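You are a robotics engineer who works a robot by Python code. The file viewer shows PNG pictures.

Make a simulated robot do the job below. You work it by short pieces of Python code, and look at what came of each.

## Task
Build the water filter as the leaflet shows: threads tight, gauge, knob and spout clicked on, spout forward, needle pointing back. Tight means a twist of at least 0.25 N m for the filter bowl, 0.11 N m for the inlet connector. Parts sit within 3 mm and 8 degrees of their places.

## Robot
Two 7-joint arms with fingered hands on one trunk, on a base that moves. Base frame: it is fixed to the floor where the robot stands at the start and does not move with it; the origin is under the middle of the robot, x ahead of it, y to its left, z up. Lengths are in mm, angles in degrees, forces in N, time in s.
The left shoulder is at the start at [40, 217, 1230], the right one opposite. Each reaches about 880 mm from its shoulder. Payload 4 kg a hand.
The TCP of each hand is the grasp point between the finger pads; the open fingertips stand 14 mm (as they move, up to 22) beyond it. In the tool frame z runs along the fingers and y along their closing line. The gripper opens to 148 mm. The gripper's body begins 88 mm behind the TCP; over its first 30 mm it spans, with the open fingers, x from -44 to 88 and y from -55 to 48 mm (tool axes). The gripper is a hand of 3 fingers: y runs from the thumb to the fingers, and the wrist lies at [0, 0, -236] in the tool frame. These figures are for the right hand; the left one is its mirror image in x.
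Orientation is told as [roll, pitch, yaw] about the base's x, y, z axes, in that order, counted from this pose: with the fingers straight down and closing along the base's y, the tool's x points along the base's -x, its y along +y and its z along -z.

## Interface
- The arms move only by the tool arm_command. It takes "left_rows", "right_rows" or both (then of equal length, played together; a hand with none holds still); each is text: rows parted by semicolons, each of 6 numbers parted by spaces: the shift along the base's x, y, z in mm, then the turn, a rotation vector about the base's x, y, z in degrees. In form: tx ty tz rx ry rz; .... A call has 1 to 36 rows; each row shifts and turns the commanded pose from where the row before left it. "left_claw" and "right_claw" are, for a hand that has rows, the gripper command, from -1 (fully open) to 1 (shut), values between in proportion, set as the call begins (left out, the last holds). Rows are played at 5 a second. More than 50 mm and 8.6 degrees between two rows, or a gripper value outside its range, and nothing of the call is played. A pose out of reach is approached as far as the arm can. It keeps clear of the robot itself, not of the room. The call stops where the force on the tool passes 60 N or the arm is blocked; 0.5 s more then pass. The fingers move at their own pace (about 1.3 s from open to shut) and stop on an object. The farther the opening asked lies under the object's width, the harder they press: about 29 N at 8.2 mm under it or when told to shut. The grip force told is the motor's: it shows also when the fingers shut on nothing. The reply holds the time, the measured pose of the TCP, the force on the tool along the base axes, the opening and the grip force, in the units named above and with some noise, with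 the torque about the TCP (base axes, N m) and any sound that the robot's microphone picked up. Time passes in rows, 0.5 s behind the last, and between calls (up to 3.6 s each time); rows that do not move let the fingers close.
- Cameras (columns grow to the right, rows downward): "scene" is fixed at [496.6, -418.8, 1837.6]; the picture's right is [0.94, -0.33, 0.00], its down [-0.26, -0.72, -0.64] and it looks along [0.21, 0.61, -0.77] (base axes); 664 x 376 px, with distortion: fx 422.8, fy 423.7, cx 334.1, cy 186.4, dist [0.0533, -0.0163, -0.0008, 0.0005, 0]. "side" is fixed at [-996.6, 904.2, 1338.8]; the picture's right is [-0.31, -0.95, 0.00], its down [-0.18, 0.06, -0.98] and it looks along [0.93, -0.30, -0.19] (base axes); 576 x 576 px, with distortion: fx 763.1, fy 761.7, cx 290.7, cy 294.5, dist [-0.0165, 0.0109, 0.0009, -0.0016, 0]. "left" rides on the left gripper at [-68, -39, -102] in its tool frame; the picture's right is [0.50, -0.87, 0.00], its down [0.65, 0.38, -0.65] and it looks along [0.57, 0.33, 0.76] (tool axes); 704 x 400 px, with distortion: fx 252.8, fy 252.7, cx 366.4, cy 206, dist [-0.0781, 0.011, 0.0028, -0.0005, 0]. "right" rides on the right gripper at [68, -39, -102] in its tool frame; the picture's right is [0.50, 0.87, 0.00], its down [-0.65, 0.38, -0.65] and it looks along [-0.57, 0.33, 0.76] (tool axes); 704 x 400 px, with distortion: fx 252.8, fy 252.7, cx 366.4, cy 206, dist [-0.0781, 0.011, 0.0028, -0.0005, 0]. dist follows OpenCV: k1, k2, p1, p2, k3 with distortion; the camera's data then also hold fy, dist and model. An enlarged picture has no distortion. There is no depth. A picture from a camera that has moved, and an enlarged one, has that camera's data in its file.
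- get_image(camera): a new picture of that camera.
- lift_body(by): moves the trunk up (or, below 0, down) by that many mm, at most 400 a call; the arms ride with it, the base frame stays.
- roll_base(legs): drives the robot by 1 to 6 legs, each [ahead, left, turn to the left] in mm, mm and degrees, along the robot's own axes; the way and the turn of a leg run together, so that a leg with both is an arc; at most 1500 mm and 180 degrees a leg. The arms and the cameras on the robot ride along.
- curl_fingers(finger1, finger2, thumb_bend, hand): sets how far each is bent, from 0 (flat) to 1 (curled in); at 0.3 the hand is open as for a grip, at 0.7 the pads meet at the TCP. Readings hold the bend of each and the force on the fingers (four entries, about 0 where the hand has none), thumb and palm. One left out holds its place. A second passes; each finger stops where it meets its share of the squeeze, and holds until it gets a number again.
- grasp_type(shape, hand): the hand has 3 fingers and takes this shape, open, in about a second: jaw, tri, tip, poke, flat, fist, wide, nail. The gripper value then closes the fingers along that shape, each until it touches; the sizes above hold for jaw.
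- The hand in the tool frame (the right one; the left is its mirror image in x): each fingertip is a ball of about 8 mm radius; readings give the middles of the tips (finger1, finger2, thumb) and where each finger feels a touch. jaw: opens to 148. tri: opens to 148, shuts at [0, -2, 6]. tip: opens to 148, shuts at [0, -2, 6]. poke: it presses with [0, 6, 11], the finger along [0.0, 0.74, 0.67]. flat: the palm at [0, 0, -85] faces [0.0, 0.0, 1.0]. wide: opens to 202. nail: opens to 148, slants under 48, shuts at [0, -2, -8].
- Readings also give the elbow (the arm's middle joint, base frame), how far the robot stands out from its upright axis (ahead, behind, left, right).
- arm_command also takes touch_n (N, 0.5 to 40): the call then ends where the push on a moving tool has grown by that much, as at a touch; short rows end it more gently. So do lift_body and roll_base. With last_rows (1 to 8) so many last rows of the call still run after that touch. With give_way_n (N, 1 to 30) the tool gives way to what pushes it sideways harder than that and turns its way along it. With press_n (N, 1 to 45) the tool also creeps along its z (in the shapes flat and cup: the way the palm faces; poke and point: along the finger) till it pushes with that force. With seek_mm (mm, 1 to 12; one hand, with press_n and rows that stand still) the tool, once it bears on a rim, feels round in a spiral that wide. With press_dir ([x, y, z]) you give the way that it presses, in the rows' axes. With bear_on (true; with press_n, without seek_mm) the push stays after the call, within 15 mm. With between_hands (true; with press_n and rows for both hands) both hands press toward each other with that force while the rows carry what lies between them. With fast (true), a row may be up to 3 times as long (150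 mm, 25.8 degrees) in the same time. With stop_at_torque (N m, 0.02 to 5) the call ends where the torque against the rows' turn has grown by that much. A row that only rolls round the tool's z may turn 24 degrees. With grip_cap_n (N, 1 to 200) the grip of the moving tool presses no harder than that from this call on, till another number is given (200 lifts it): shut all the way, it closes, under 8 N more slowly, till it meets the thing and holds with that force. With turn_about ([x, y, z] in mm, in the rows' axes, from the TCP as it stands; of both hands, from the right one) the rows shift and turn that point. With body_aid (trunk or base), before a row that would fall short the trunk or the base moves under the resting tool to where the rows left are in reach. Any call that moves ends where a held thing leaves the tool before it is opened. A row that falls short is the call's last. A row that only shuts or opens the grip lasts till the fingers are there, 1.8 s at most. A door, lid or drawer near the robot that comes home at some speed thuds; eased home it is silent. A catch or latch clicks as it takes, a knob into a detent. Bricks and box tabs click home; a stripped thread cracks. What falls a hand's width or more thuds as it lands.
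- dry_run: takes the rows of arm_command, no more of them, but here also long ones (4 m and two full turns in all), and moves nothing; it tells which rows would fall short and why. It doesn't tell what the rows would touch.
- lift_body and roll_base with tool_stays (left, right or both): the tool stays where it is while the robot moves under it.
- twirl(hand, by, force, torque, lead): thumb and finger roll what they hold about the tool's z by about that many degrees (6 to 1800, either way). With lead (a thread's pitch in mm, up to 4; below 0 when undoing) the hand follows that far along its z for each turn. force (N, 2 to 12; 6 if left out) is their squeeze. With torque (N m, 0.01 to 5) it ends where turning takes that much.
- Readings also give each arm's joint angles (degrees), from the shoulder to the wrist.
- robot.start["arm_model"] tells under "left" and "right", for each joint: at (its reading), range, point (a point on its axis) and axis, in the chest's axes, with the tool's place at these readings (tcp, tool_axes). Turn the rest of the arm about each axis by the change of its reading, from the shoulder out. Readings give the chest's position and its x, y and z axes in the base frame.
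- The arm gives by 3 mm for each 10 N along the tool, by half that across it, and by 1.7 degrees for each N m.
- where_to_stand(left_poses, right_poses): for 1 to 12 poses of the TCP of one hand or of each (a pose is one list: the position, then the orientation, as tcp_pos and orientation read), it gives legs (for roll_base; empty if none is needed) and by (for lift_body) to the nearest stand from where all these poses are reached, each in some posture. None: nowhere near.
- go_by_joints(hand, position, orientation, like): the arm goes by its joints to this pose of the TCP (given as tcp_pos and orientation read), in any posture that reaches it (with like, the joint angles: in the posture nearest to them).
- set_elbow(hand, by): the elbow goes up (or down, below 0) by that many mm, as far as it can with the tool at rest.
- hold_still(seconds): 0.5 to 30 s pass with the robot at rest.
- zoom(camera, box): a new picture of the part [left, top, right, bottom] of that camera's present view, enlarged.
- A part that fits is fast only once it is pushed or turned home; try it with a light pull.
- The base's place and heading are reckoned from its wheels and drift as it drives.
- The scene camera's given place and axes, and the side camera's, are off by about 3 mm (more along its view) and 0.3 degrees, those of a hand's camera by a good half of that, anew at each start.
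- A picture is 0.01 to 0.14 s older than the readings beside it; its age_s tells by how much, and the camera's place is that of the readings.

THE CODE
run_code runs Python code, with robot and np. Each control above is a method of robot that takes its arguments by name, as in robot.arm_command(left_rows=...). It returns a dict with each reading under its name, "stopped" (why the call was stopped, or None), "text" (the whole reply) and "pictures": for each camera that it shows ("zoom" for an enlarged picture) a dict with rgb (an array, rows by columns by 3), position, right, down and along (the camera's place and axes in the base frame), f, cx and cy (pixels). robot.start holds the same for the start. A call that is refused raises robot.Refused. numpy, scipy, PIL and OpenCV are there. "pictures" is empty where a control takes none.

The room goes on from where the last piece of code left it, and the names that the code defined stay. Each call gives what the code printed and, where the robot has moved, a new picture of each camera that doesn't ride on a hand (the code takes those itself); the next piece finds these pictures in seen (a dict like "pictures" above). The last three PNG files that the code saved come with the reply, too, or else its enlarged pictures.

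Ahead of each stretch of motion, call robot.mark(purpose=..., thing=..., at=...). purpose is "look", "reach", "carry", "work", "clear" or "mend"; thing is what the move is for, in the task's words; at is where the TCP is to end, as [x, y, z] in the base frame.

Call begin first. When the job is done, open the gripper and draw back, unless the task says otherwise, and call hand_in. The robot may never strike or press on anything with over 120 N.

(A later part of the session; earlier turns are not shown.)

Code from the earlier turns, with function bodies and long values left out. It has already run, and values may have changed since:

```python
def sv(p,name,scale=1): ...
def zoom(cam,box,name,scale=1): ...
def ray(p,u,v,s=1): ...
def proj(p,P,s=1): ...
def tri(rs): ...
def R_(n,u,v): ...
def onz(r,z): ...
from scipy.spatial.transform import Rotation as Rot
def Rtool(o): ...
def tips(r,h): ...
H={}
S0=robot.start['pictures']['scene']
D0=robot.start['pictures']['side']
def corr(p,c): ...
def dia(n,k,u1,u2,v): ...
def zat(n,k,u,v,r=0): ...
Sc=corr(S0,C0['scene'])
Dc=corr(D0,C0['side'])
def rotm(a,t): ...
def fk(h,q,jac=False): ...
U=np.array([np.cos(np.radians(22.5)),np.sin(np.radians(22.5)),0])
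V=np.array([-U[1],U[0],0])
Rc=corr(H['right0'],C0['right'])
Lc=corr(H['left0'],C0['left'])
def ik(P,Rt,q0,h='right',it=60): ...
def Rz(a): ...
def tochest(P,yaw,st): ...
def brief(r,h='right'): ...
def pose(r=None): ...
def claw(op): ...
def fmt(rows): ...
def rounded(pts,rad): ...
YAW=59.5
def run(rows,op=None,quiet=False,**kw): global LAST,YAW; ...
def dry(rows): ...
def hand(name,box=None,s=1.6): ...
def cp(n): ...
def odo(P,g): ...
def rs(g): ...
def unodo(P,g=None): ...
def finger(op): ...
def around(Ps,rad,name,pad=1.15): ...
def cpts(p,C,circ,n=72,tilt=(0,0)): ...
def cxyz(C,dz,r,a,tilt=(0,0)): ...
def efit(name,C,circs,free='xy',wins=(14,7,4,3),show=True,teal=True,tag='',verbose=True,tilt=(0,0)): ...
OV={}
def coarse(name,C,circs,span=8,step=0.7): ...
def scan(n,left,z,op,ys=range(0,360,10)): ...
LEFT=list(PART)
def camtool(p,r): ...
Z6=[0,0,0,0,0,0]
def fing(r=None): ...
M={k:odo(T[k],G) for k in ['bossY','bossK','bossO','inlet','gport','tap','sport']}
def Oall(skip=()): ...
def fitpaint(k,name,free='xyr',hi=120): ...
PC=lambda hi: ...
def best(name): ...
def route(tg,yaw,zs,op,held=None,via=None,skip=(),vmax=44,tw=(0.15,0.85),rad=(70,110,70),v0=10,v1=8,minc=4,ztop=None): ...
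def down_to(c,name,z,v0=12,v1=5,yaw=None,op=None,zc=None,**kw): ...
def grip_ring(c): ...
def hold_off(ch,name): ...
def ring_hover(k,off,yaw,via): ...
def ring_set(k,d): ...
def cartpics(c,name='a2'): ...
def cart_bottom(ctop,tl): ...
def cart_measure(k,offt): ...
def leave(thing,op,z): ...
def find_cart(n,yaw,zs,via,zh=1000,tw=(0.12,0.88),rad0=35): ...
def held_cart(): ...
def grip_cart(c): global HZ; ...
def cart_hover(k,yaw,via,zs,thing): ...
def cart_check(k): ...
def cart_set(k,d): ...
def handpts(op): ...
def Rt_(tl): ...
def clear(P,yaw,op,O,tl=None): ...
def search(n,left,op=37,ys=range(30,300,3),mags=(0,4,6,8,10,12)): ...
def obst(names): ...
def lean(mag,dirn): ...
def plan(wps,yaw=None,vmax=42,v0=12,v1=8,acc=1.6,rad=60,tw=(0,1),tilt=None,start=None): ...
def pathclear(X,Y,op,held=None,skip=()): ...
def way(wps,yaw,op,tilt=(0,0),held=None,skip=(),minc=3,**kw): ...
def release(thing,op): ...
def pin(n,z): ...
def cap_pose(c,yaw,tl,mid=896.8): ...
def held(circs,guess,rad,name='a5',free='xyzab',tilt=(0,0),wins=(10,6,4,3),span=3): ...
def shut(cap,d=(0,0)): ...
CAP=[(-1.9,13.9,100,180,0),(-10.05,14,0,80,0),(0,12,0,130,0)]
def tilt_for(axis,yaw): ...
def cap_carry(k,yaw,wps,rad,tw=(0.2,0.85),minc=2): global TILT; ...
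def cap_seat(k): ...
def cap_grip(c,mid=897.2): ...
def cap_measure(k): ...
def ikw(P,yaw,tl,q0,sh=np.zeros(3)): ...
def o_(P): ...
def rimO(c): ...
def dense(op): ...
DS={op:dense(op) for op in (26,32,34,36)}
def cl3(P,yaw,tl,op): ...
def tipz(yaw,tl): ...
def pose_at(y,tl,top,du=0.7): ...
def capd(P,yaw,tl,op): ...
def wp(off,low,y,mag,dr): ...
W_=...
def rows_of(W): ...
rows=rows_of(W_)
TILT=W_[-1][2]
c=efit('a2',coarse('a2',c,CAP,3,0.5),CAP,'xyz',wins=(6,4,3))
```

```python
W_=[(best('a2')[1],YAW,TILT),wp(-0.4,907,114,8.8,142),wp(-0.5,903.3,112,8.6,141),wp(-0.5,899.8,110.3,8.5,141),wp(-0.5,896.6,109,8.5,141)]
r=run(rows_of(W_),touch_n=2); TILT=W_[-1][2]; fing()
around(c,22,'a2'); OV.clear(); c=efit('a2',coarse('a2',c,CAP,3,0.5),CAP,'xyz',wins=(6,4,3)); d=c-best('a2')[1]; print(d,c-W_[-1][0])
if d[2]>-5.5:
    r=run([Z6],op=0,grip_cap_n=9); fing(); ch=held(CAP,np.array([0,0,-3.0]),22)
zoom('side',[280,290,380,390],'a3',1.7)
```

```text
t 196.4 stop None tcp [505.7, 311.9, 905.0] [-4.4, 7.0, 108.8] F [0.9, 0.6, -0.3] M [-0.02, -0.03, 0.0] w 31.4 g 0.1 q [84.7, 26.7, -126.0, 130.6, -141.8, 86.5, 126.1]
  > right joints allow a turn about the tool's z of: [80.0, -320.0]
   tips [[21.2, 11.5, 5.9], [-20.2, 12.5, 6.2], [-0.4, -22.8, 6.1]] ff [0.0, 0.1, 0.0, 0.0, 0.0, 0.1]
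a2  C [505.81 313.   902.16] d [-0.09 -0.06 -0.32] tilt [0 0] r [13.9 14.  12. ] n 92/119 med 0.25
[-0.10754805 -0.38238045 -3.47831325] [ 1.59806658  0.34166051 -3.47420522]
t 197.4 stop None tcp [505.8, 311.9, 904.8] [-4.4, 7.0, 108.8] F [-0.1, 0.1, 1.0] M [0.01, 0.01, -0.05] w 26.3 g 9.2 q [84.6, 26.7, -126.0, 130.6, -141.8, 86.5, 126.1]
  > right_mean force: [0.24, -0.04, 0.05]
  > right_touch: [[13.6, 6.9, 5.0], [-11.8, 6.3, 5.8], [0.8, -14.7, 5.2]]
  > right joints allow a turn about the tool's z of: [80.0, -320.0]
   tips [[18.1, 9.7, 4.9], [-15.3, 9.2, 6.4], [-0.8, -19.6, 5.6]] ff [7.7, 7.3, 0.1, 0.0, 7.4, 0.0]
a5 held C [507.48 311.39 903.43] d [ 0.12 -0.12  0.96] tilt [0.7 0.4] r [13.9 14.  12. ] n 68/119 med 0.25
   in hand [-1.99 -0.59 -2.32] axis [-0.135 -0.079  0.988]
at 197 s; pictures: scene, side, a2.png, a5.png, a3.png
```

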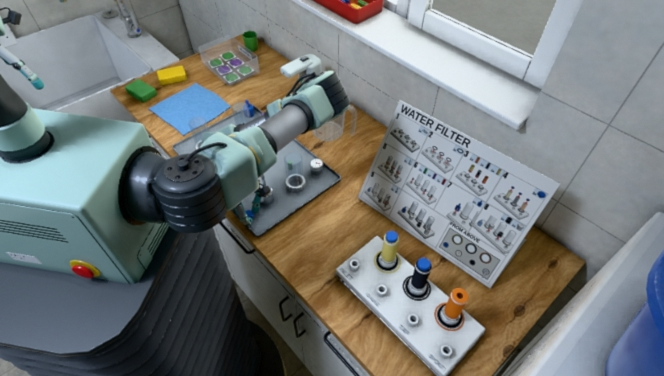

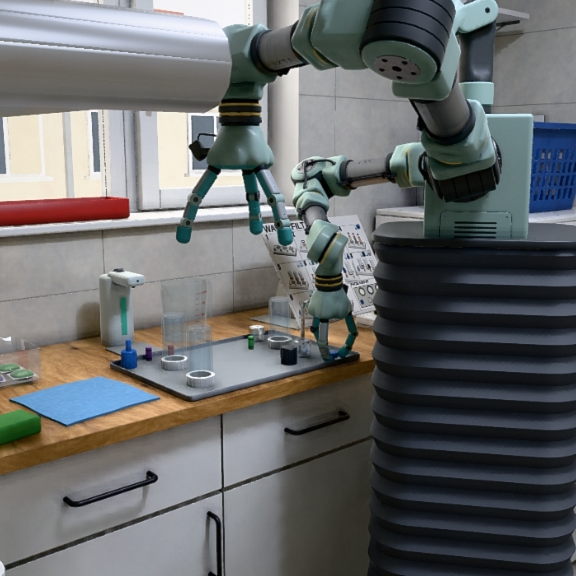

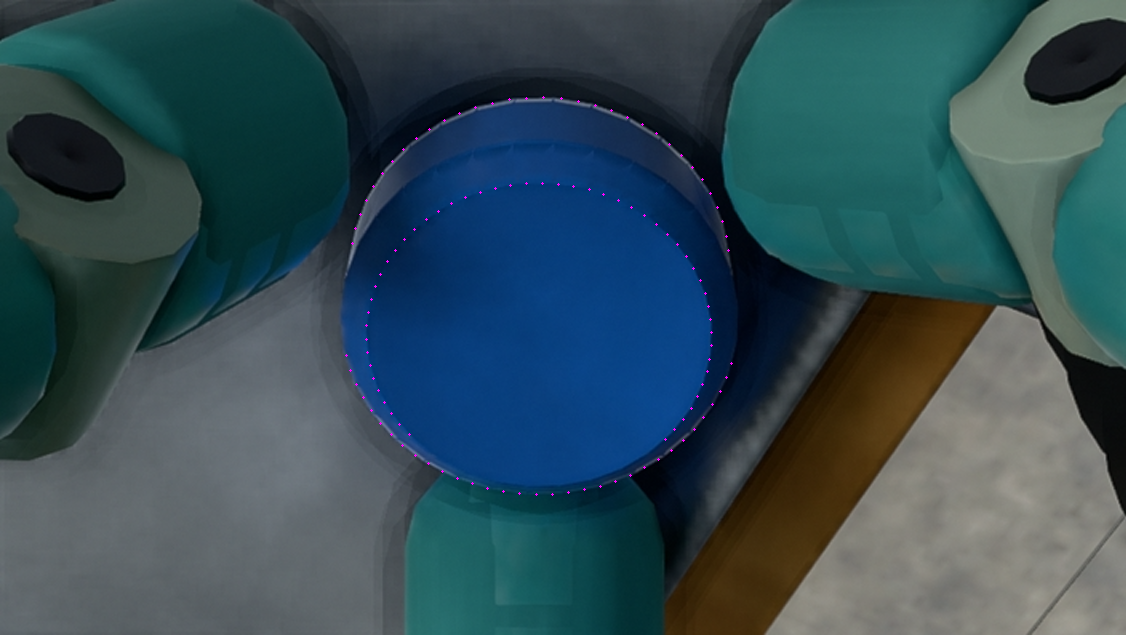

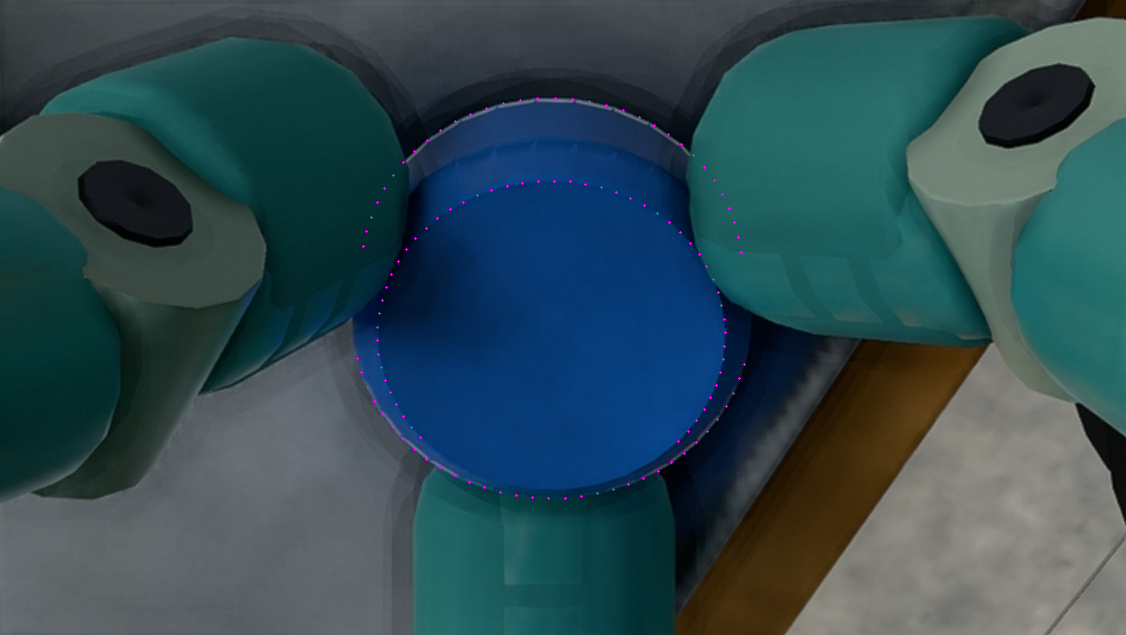

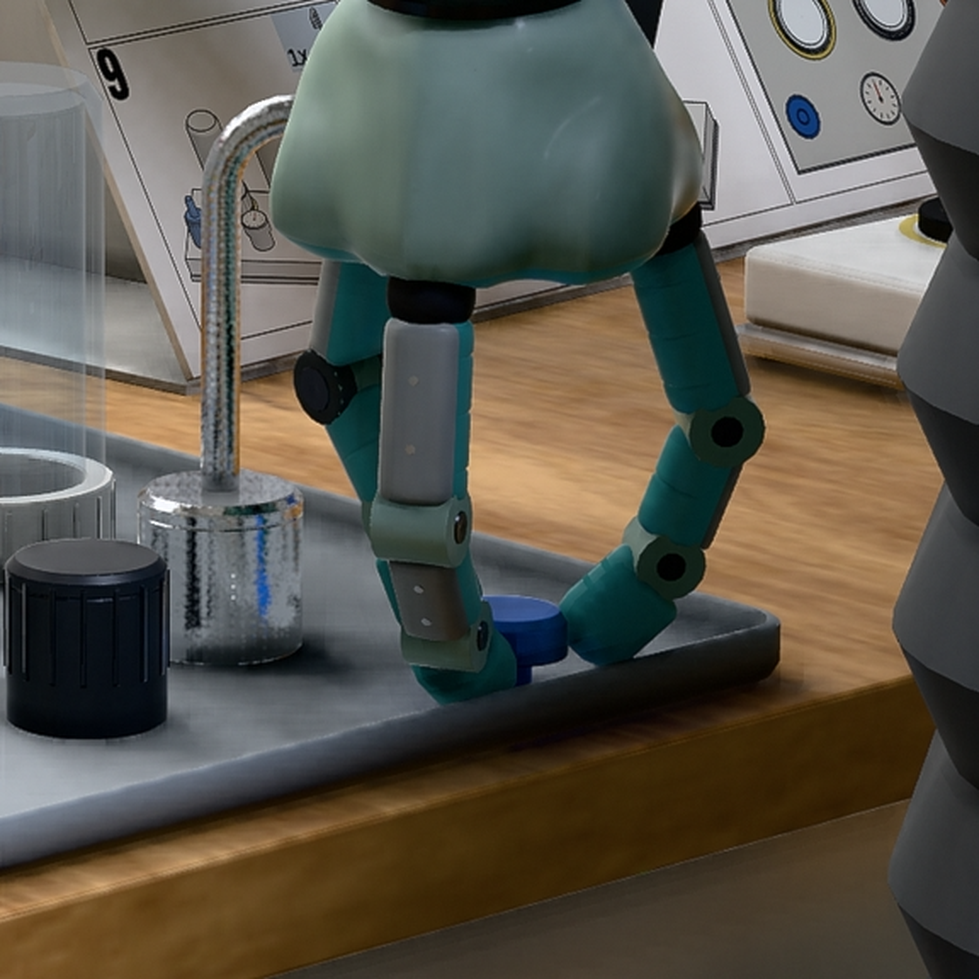

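```python
LEFT.remove('cap3'); P=best('a5')[0]; k='bossO'; yaw=70
tl=tilt_for(held.axis,yaw); o=Rt_(tl)@Rz(yaw)@held.off; tg=np.r_[M[k][:2],1038.5]-o
dv=np.array([np.cos(np.radians(150)),np.sin(np.radians(150)),0])
wps=[P+[0,0,14],P+dv*20+[0,0,38],P+dv*20+[0,0,160],[675,285,1068],[tg[0],tg[1],1068],tg]
rows,X,Y=plan(wps,yaw=yaw,tilt=tl,vmax=42,v0=6,v1=5,acc=1.4,rad=[7,12,35,110,26],tw=(0.25,0.88),start=(P,pose()[1]))
for i in range(11):
    print(i,X[i].round(),np.round(np.min([cl3(X[i]*(1-t)+X[i+1]*t,Y[i]*(1-t)+Y[i+1]*t,plan.TL[i],26) for t in (0,.33,.66)],0),1))
pathclear(X,Y,26,(14,21),skip=('spouttube',)); dry(rows)
```

```text
0 [506. 313. 905.] [ 2.8  2.5 13. ]
1 [506. 313. 911.] [ 2.1  5.9 14.9]
2 [505. 313. 919.] [ 1.9 11.2 17.4]
3 [499. 317. 929.] [ 6.  18.2 24.1]
4 [491. 321. 942.] [10.7 30.2 36.4]
5 [489. 323. 965.] [10.7 52.8 53.3]
6 [489. 323. 997.] [16.8 85.  78. ]
7 [ 489.  322. 1039.] [ 34.4 127.  115.1]
8 [ 517.  317. 1065.] [ 38.  155.  131.4]
9 [ 558.  309. 1066.] [ 34.9 165.  130. ]
10 [ 599.  299. 1067.] [ 45.8 180.5 131.9]
clear: hand (6.3, 'cartO', 26) held (4.0, 'cartO', 26) rows 27
dry: every row is in reach
right fingertips at the last pose, as now bent (base frame): [[856.0, -144.0, 1037.0], [869.0, -113.0, 1032.0], [891.0, -137.0, 1037.0]]
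at 197 s; pictures: scene, side
```

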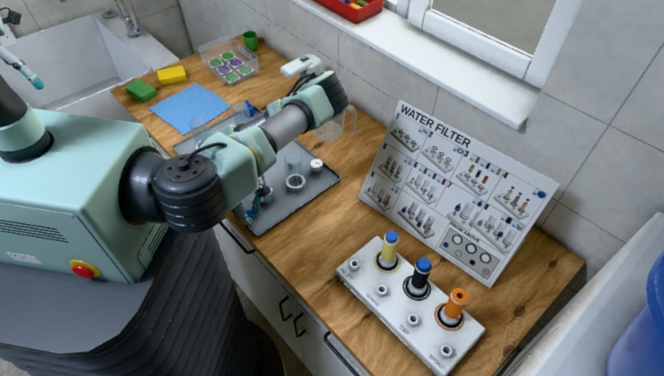

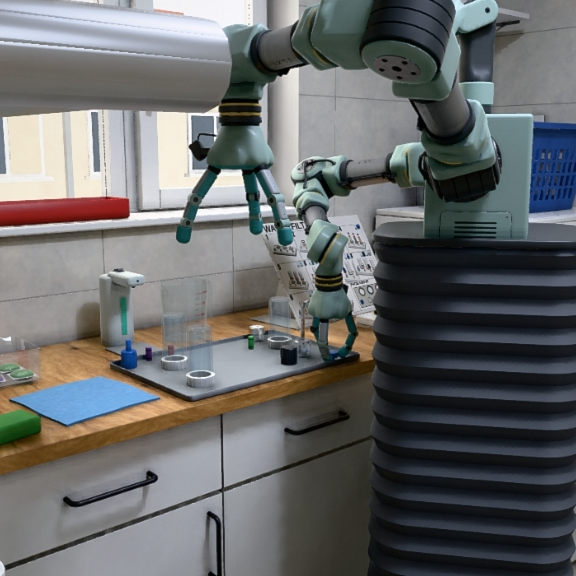

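```python
wps[0]=P+V*5+[0,0,13]
rows,X,Y=plan(wps,yaw=yaw,tilt=tl,vmax=42,v0=6,v1=5,acc=1.4,rad=[7,12,35,110,26],tw=(0.25,0.88),start=(P,pose()[1]))
m=[np.min([cl3(X[i]*(1-t)+X[i+1]*t,Y[i]*(1-t)+Y[i+1]*t,plan.TL[i],26) for t in (.33,.66,1)],0) for i in range(7)]; print(np.round(m,1).tolist())
if np.min(m)>2.4:
    robot.mark(purpose='carry',thing='third cartridge cap',at=[float(tg[0]),float(tg[1]),float(tg[2]-9)])
    r=run(rows); TILT=tl; fing(); d=cap_measure('bossO')
```

```text
[[3.9, 3.5, 13.1], [4.9, 7.0, 14.3], [7.0, 12.6, 18.0], [8.6, 21.8, 27.7], [10.6, 38.3, 42.5], [12.0, 64.2, 61.3], [20.1, 99.6, 90.4]]
t 204.0 stop None tcp [871.6, -130.7, 1040.5] [-4.9, 7.8, 69.4] F [-0.9, 1.1, 0.0] M [0.01, -0.01, -0.01] w 25.3 g 8.8 q [101.9, 120.7, -102.2, 100.1, -142.3, 114.4, 21.9]
  > right_touch: [[12.0, 5.3, 5.2], [-12.3, 6.2, 5.5], [1.3, -15.2, 5.2]]
  > right joints allow a turn about the tool's z of: [160.0, -210.0]
   tips [[18.4, 8.5, 5.3], [-15.3, 9.2, 6.4], [-0.8, -19.6, 5.6]] ff [7.2, 6.8, 0.0, 0.1, 8.4, 0.1]
a5 held C [ 873.61 -133.15 1039.05] d [ 0.37 -0.    0.19] tilt [1.7 2.2] r [13.9 14.  12. ] n 44/119 med 0.51
   in hand [-2.18 -1.6  -2.24] axis [-0.149 -0.13   0.98 ]
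a6 bossO C [ 873.35 -133.05  911.03] d [-0.25  0.15 -0.97] tilt [0 0] r [33.4  29.45] n 62/66 med 0.23
a4 cart top C [ 874.06 -132.58 1014.33] d [ 0.21 -0.03  0.  ] tilt [0 0] r [17.5] n 22/29 med 0.23
cart-stem [ 1.14  0.05 -6.74] paint-stem [ 0.43 -0.42 -6.74]
at 204 s; pictures: scene, side, a5.png, a6.png, a4.png
```

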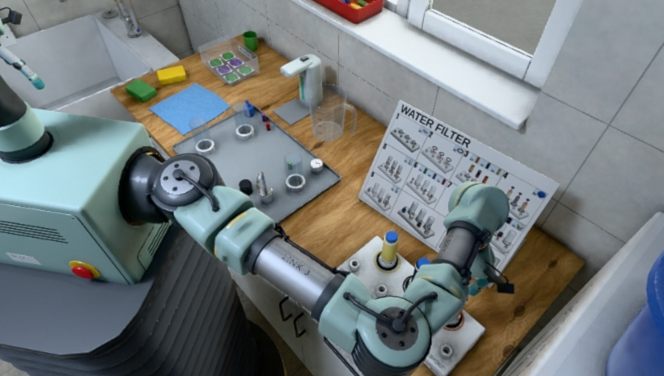

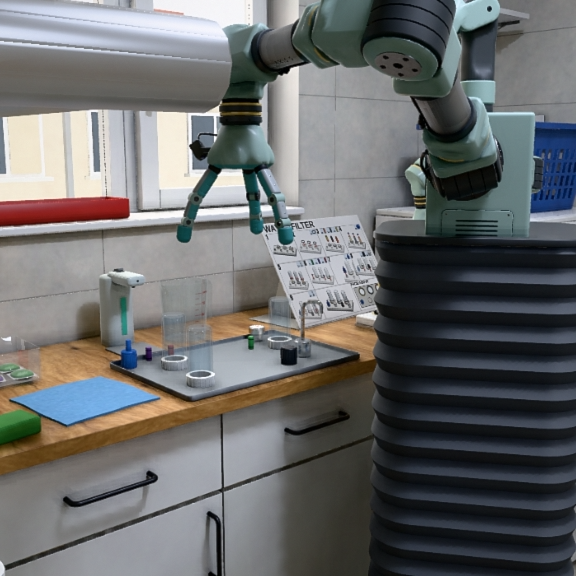

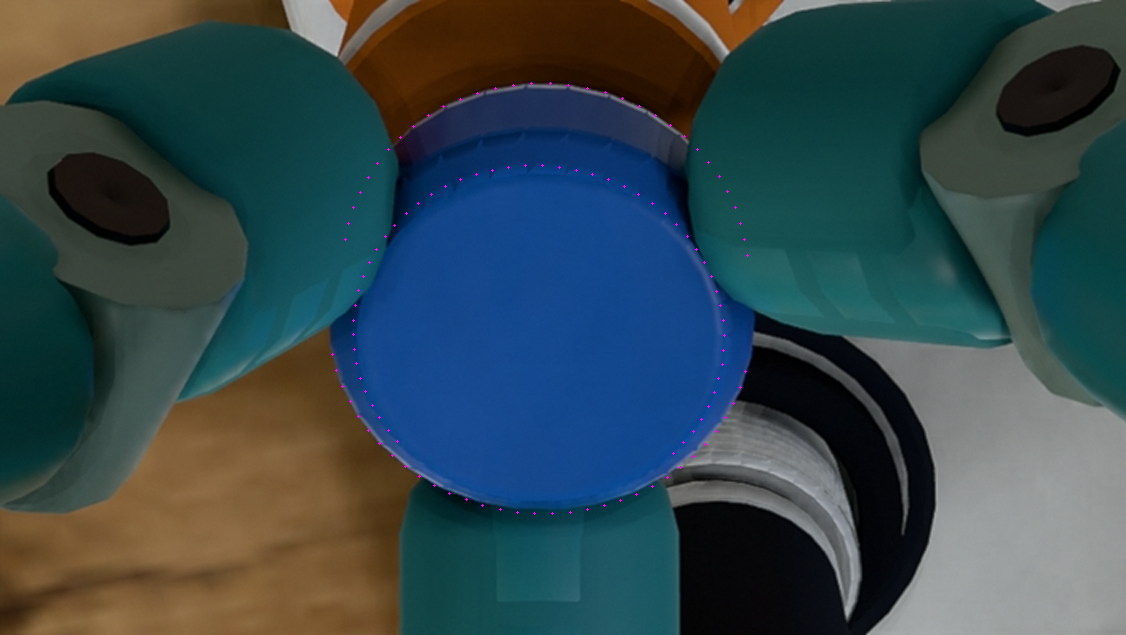

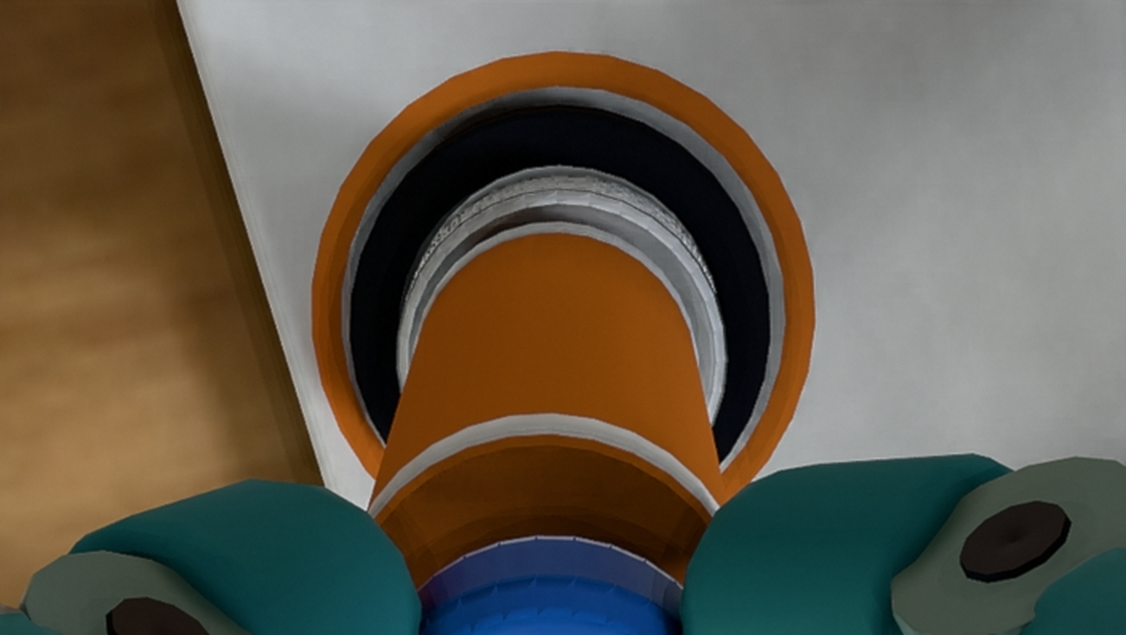

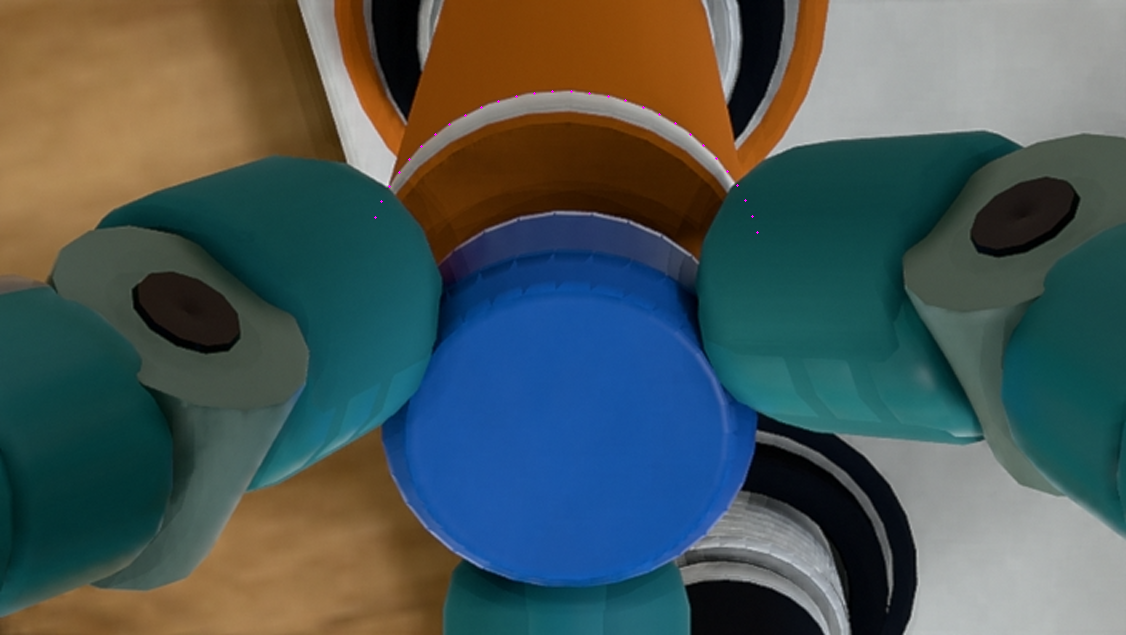

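```python
r=run([[0.8,0.3,-2.5,0,0,0],[0,0,-3,0,0,0]]+[[0,0,-2,0,0,0]]*5,touch_n=4)
print(cap_measure('bossO'))
import inspect
```

```text
t 205.6 stop stopped in row 6 (right hand): the force on the tool changed by as much as was asked; the commanded pose now lies on the row's line, as far along as the tool got tcp [872.2, -128.2, 1033.2] [-4.9, 7.7, 69.4] F [0.0, -0.3, 1.4] M [0.01, 0.0, 0.01] w 25.8 g 8.9 q [102.6, 120.7, -103.8, 100.1, -141.9, 113.0, 23.0]
  > right_touch: [[13.0, 5.7, 5.3], [-12.0, 6.5, 8.0], [0.8, -15.1, 4.6]]
  > right joints allow a turn about the tool's z of: [160.0, -210.0]
  > stopped in row 6 (right hand): the force on the tool changed by as much as was asked; the commanded pose now lies on the row's line, as far along as the tool got
a5 held C [ 873.01 -132.57 1032.21] d [ 0.13 -0.21  0.08] tilt [2.7 1.1] r [13.9 14.  12. ] n 49/119 med 0.31
   in hand [-2.34 -1.8  -2.2 ] axis [-0.171 -0.118  0.978]
a6 bossO C [ 872.71 -133.7   912.04] d [-0.19  0.2   0.04] tilt [0 0] r [33.4  29.45] n 64/66 med 0.25
a4 cart top C [ 873.23 -132.79 1015.34] d [ 0.02 -0.09  0.  ] tilt [0 0] r [17.5] n 19/29 med 0.22
cart-stem [ 0.55 -1.06  1.1 ] paint-stem [ 0.03 -1.97  1.1 ]
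[ 0.54877577 -1.0569093   1.09833288]
at 206 s; pictures: scene, side, a5.png, a6.png, a4.png
```

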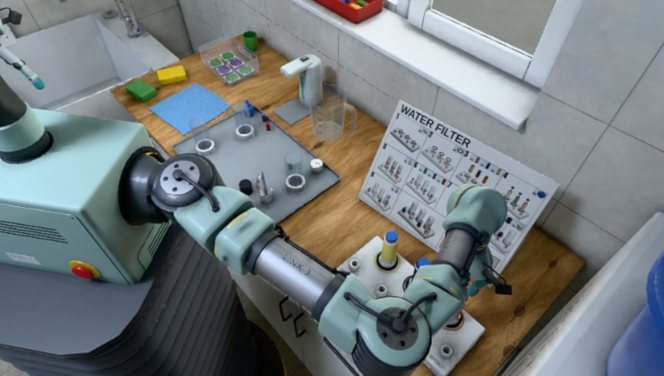

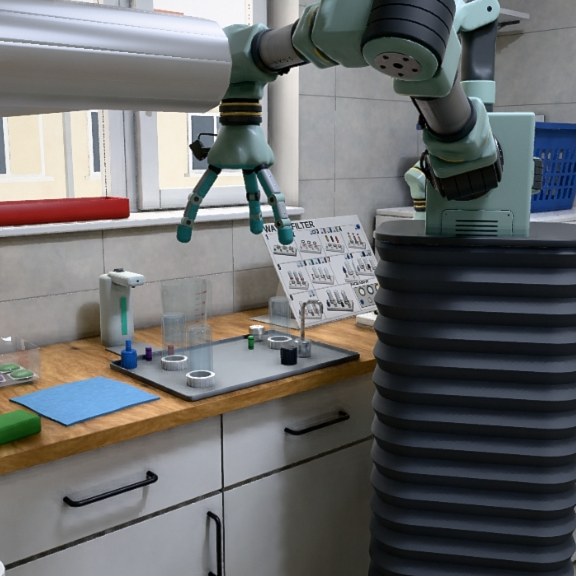

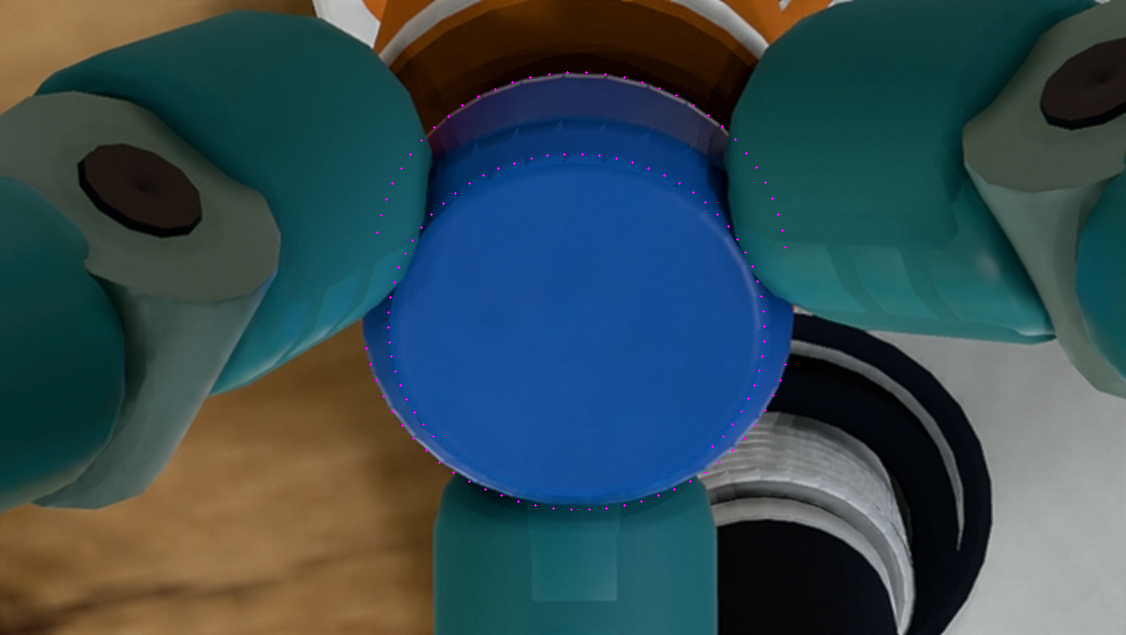

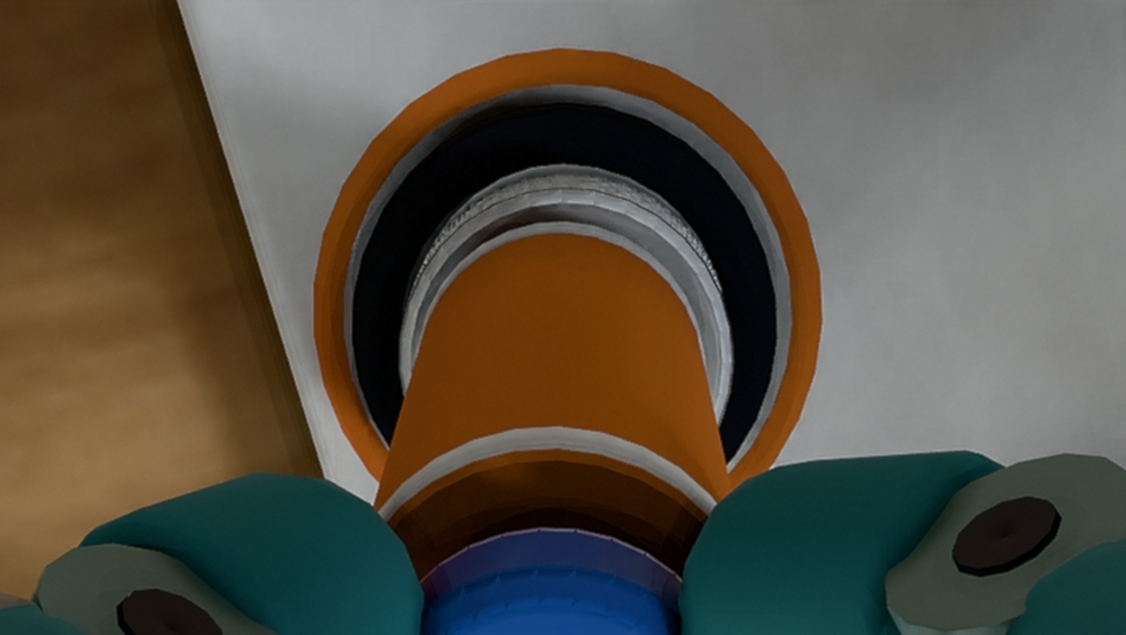

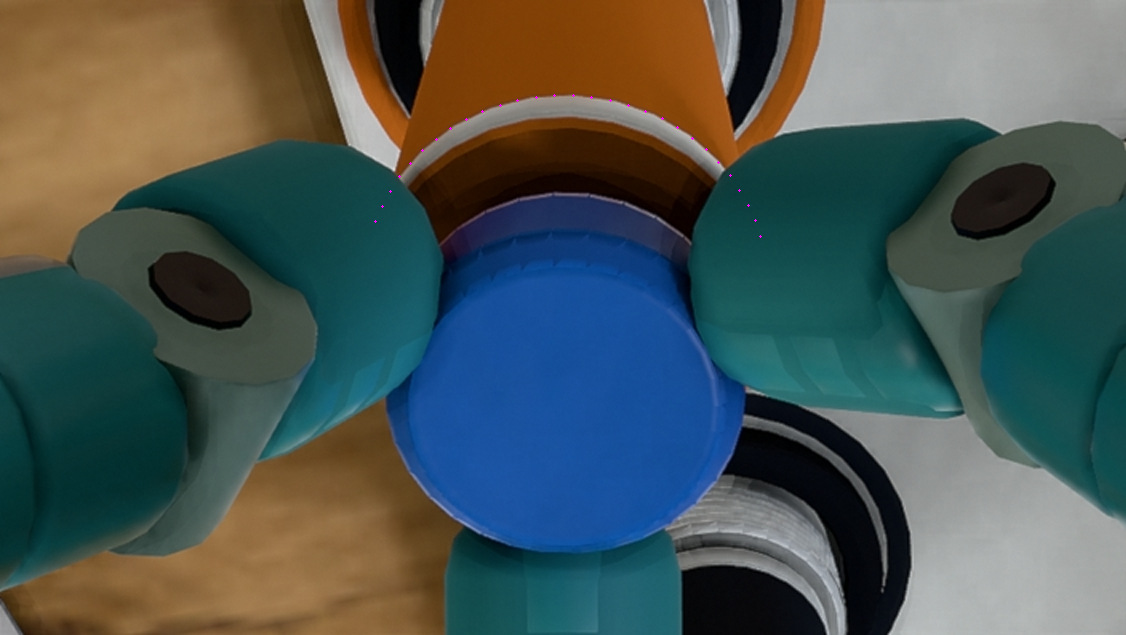

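```python
r=run([[0.4,-1.2,-0.5,0,0,0]])
release('cartridge cap',38)
cap_seat('bossO')
```

```text
t 206.7 stop None tcp [872.0, -131.3, 1032.6] [-4.9, 7.8, 69.4] F [0.1, 0.9, 2.4] M [0.06, 0.02, 0.03] w 26.7 g 8.4 q [102.5, 120.7, -103.8, 99.7, -141.8, 112.8, 22.7]
  > right_touch: [[12.9, 5.8, 5.2], [-11.9, 6.8, 8.0], [0.6, -14.8, 5.2]]
  > right joints allow a turn about the tool's z of: [160.0, -210.0]
  > right_mean force: [-0.06, -0.08, 2.81]
  > right_touch: [-, [-16.6, 10.8, 13.0], -]
  > right joints allow a turn about the tool's z of: [160.0, -210.0]
a6 bossO C [ 872.25 -132.18  911.78] d [ 0.05  0.32 -0.22] tilt [0 0] r [33.4  29.45] n 64/66 med 0.25
a4 cap C [ 871.18 -127.99 1026.81] d [-0.32 -0.19  1.51] tilt [-4.4 -3.7] r [13.9 14.  12. ] n 48/119 med 0.43
cap top over paint [ -1.1   4.2 115. ] (seated: 113.3)
at 208 s; pictures: scene, side, a6.png, a4.png
```

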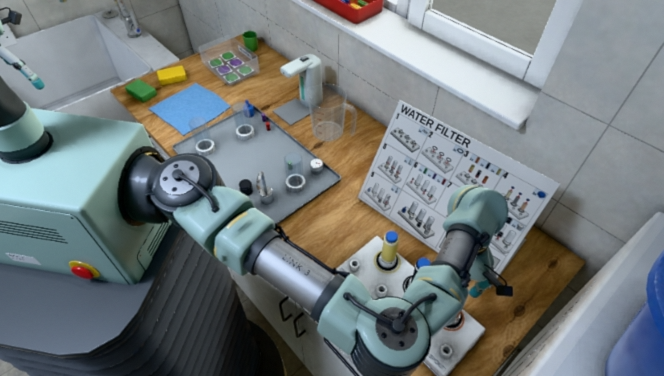

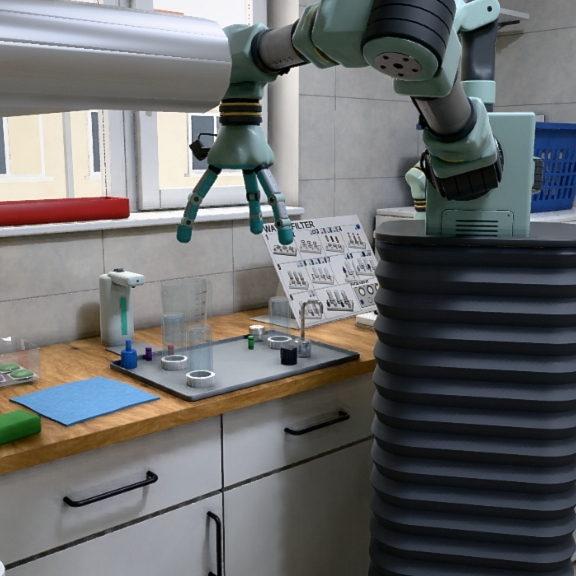

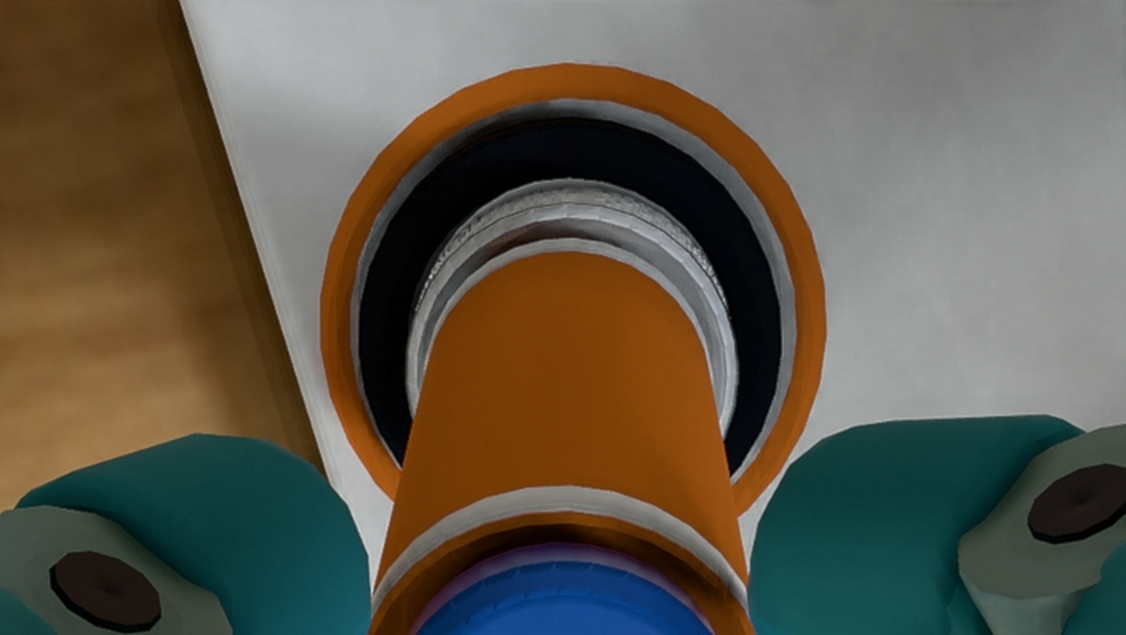

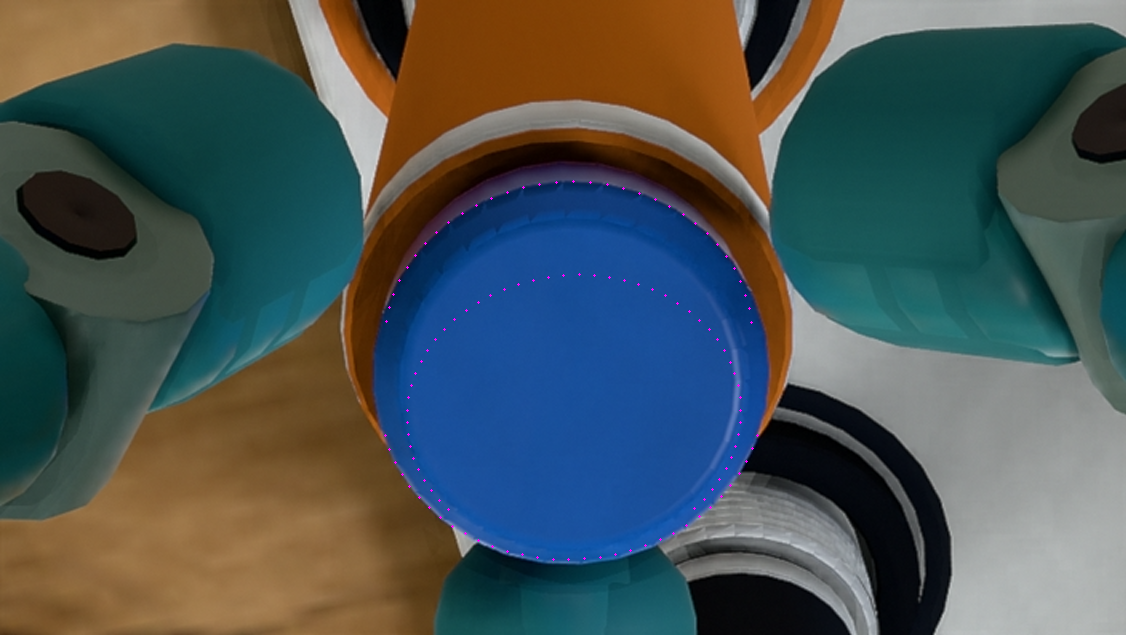

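```python
print(CAP)
OV.clear()
cc=efit('a4',np.array([872.3,-131.5,1025.0]),CAP,'xyzab',wins=(10,6,4,3),tag='cap')
```

```text
[(-1.9, 13.9, 100, 180, 0), (-10.05, 14, 0, 80, 0), (0, 12, 0, 130, 0)]
a4 cap C [ 872.86 -133.63 1031.83] d [ 0.56 -2.13  6.83] tilt [-5.3  0.7] r [13.9 14.  12. ] n 41/119 med 0.72
at 208 s; pictures: a4.png
```

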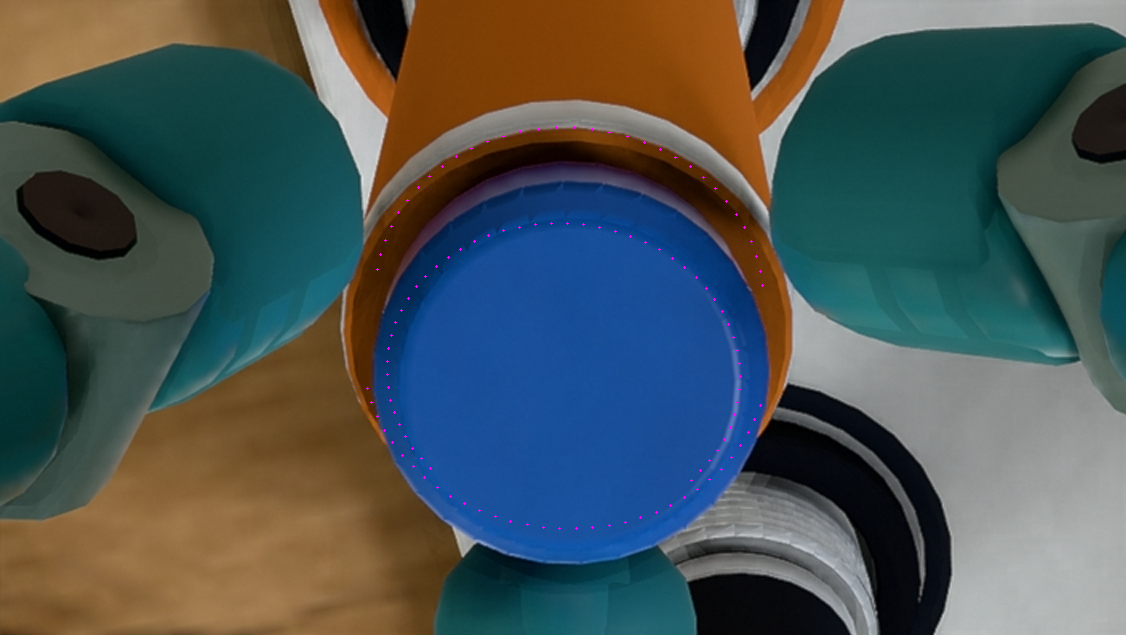

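```python
P,R=pose(); p=cp('a4'); camd=(np.array(p['position'])-np.array([872.3,-132,1025]))[:2]; camd/=np.linalg.norm(camd); print(camd, P)
for mag in (8,14,20):
  for z in (1026,1030):
    tl=lean(mag,np.degrees(np.arctan2(camd[1],camd[0])))
    C0=np.r_[np.array([872.3,-132])+camd*(z-1025)*0.7,z]; OV.clear()
    best_=None
    for dx in np.arange(-4,4.1,1):
        C1=C0+np.r_[camd*dx,0]
        import io,contextlib
        f=io.StringIO()
        with contextlib.redirect_stdout(f): c=efit('a4',C1,CAP,'xyzab',wins=(6,4,3),tag='cap',tilt=tl,show=False)
        s=f.getvalue(); n=int(s.split(' n ')[1].split('/')[0])
        if best_ is None or n>best_[0]: best_=(n,s,c,efit.tilt)
    print(mag,z,np.round(tl,1),best_[1],end='')
OV.clear(); efit('a4',best_[2],CAP,'xyzab',wins=(4,3),tag='cap',tilt=best_[3])
RN=[(-4.84,17.5,0,70,-1)]; ct=efit('a4',np.array([872.3,-132.2,1015.1]),RN,'xy',wins=(10,6,4,3),tag='cart top')
fing(); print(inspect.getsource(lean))
```

```text
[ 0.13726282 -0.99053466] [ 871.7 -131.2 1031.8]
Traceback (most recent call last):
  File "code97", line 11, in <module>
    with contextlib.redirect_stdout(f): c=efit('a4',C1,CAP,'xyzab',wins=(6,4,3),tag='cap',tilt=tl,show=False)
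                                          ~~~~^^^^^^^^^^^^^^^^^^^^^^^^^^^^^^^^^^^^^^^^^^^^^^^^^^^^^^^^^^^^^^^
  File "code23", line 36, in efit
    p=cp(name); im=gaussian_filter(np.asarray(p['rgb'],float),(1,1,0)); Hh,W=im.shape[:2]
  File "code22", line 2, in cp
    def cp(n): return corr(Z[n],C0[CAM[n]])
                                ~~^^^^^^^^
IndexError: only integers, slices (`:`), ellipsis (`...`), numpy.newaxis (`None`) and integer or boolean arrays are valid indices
at 208 s; pictures: none, as the robot has not moved
```

```python
def uncorr(p,q):
    B=np.stack([p['right'],p['down'],p['along']],1); B2=np.stack([q['right'],q['down'],q['along']],1); Bi=np.linalg.inv(B)
    return np.r_[Bi@(np.array(q['position'])-np.array(p['position'])),np.degrees(Rot.from_matrix(Bi@B2).as_rotvec())]
C0={'scene':uncorr(S0,Sc),'side':uncorr(D0,Dc),'right':uncorr(H['right0'],Rc)+[0,-1.2,0,0,0,0],'left':uncorr(H['left0'],Lc)}
print({k:v.round(2) for k,v in C0.items()})
CAL_BACKUP={k:v.copy() for k,v in C0.items()}
cy=efit('a6',np.array([872.2,-132.2,912]),PC(80),'xyz',wins=(6,4,3),tag='check (872.25 -132.18 911.78)',show=False)
import io,contextlib
def multifit(name,starts,circs,free,wins=(6,4,3)):
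    out=[]
    for c_,t_ in starts:
        f=io.StringIO()
        with contextlib.redirect_stdout(f): c=efit(name,c_,circs,free,wins=wins,tilt=t_,show=False)
        s=f.getvalue(); out.append((int(s.split(' n ')[1].split('/')[0]),s,c,tuple(efit.tilt)))
    out.sort(key=lambda o:-o[0])
    for o in out[:4]: print(o[1],end='')
    return out[0][2],out[0][3]
def _f():
    st=[]
    for mag in (6,12,18):
        for z in (1026,1030):
            for dx in np.arange(-4,4.1,1.3):
                st.append((np.r_[np.array([872.3,-132])+camd*((z-1025)*0.7+dx),z],lean(mag,np.degrees(np.arctan2(camd[1],camd[0])))))
    c,t=multifit('a4',st,CAP,'xyzab'); OV.clear(); c=efit('a4',c,CAP,'xyzab',wins=(4,3),tag='cap',tilt=t); print('axis',Rt_(efit.tilt)[:,2].round(3))
    RN=[(-4.84,17.5,0,70,-1)]; ct=efit('a4',np.array([872.3,-132.2,1015.1]),RN,'xy',wins=(10,6,4,3),tag='cart top')
_f(); fing()
```

```text
{'scene': array([-2.1 ,  0.11,  6.95,  0.1 , -0.05, -0.09]), 'side': array([ 0.8 ,  1.06,  1.98, -0.05,  0.32, -0.04]), 'right': array([ 0.55, -0.85, -0.31, -0.03,  0.04,  0.09]), 'left': array([ 1.19, -0.76, -0.3 , -0.07, -0.04,  0.24])}
a6 check (872.25 -132.18 911.78) C [ 872.25 -132.18  911.75] d [ 0.05  0.02 -0.25] tilt [0 0] r [33.4  29.45] n 64/66 med 0.25
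a4  C [ 872.   -131.3  1028.99] d [-0.02 -1.28  2.99] tilt [ 8.2 -0.4] r [13.9 14.  12. ] n 72/119 med 0.58
a4  C [ 872.   -131.29 1028.94] d [-0.23  0.22 -1.06] tilt [ 8.1 -0.4] r [13.9 14.  12. ] n 71/119 med 0.71
a4  C [ 872.28 -132.1  1029.15] d [-0.13  0.7  -0.85] tilt [13.1  1.3] r [13.9 14.  12. ] n 64/119 med 0.68
a4  C [ 872.29 -132.09 1029.15] d [-0.12  0.7  -0.85] tilt [13.1  1.5] r [13.9 14.  12. ] n 60/119 med 0.62
a4 cap C [ 871.97 -131.26 1028.92] d [-0.03  0.04 -0.07] tilt [ 8.1 -0.8] r [13.9 14.  12. ] n 70/119 med 0.62
axis [-0.014 -0.141  0.99 ]
a4 cart top C [ 872.3 -132.2 1015.1] d [0. 0. 0.] tilt [0 0] r [17.5] n 0/29 med nan
   tips [[21.7, 11.5, 5.1], [-20.2, 11.2, 3.7], [0.4, -24.2, 5.6]] ff [0.0, 3.2, 0.0, 0.0, 0.0, 0.1]
at 208 s; pictures: a4.png
```

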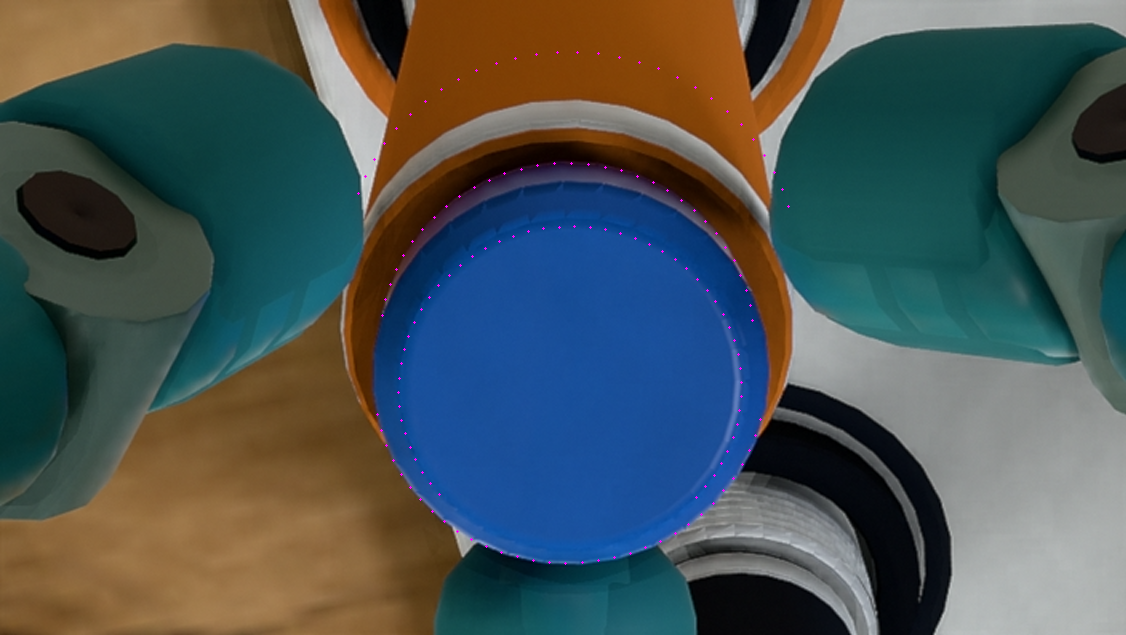

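```python
r=run([[0,0,3,0,0,0],[0,0,4,0,0,0]],op=44); fing()
cap_seat('bossO')
RN=[(-4.84,17.5,0,70,-1)]; ct=efit('a4',coarse('a4',np.array([872.3,-132.2,1015.1]),RN,5,0.5),RN,'xy',wins=(6,4,3),tag='cart top')
```

```text
t 208.9 stop None tcp [872.9, -131.8, 1038.5] [-4.9, 7.8, 69.4] F [0.1, 0.7, 0.6] M [0.01, 0.02, -0.02] w 44.8 g 0.1 q [101.4, 120.6, -102.3, 99.8, -141.6, 113.5, 22.2]
  > right joints allow a turn about the tool's z of: [160.0, -210.0]
   tips [[25.6, 15.0, 6.0], [-26.5, 14.6, 5.5], [0.0, -30.1, 5.7]] ff [0.0, 0.0, 0.1, 0.1, 0.1, 0.1]
a6 bossO C [ 871.31 -132.7   911.33] d [-0.19 -0.2  -0.67] tilt [0 0] r [33.4  29.45] n 64/66 med 0.25
a4 cap C [ 871.27 -131.85 1025.09] d [ 0.27  0.45 -0.21] tilt [-1.5  0.5] r [13.9 14.  12. ] n 91/119 med 0.40
cap top over paint [ -0.    0.9 113.8] (seated: 113.3)
a4 cart top C [ 871.47 -132.48 1015.1 ] d [0.17 0.22 0.  ] tilt [0 0] r [17.5] n 26/29 med 0.25
at 209 s; pictures: scene, side, a6.png, a4.png
```

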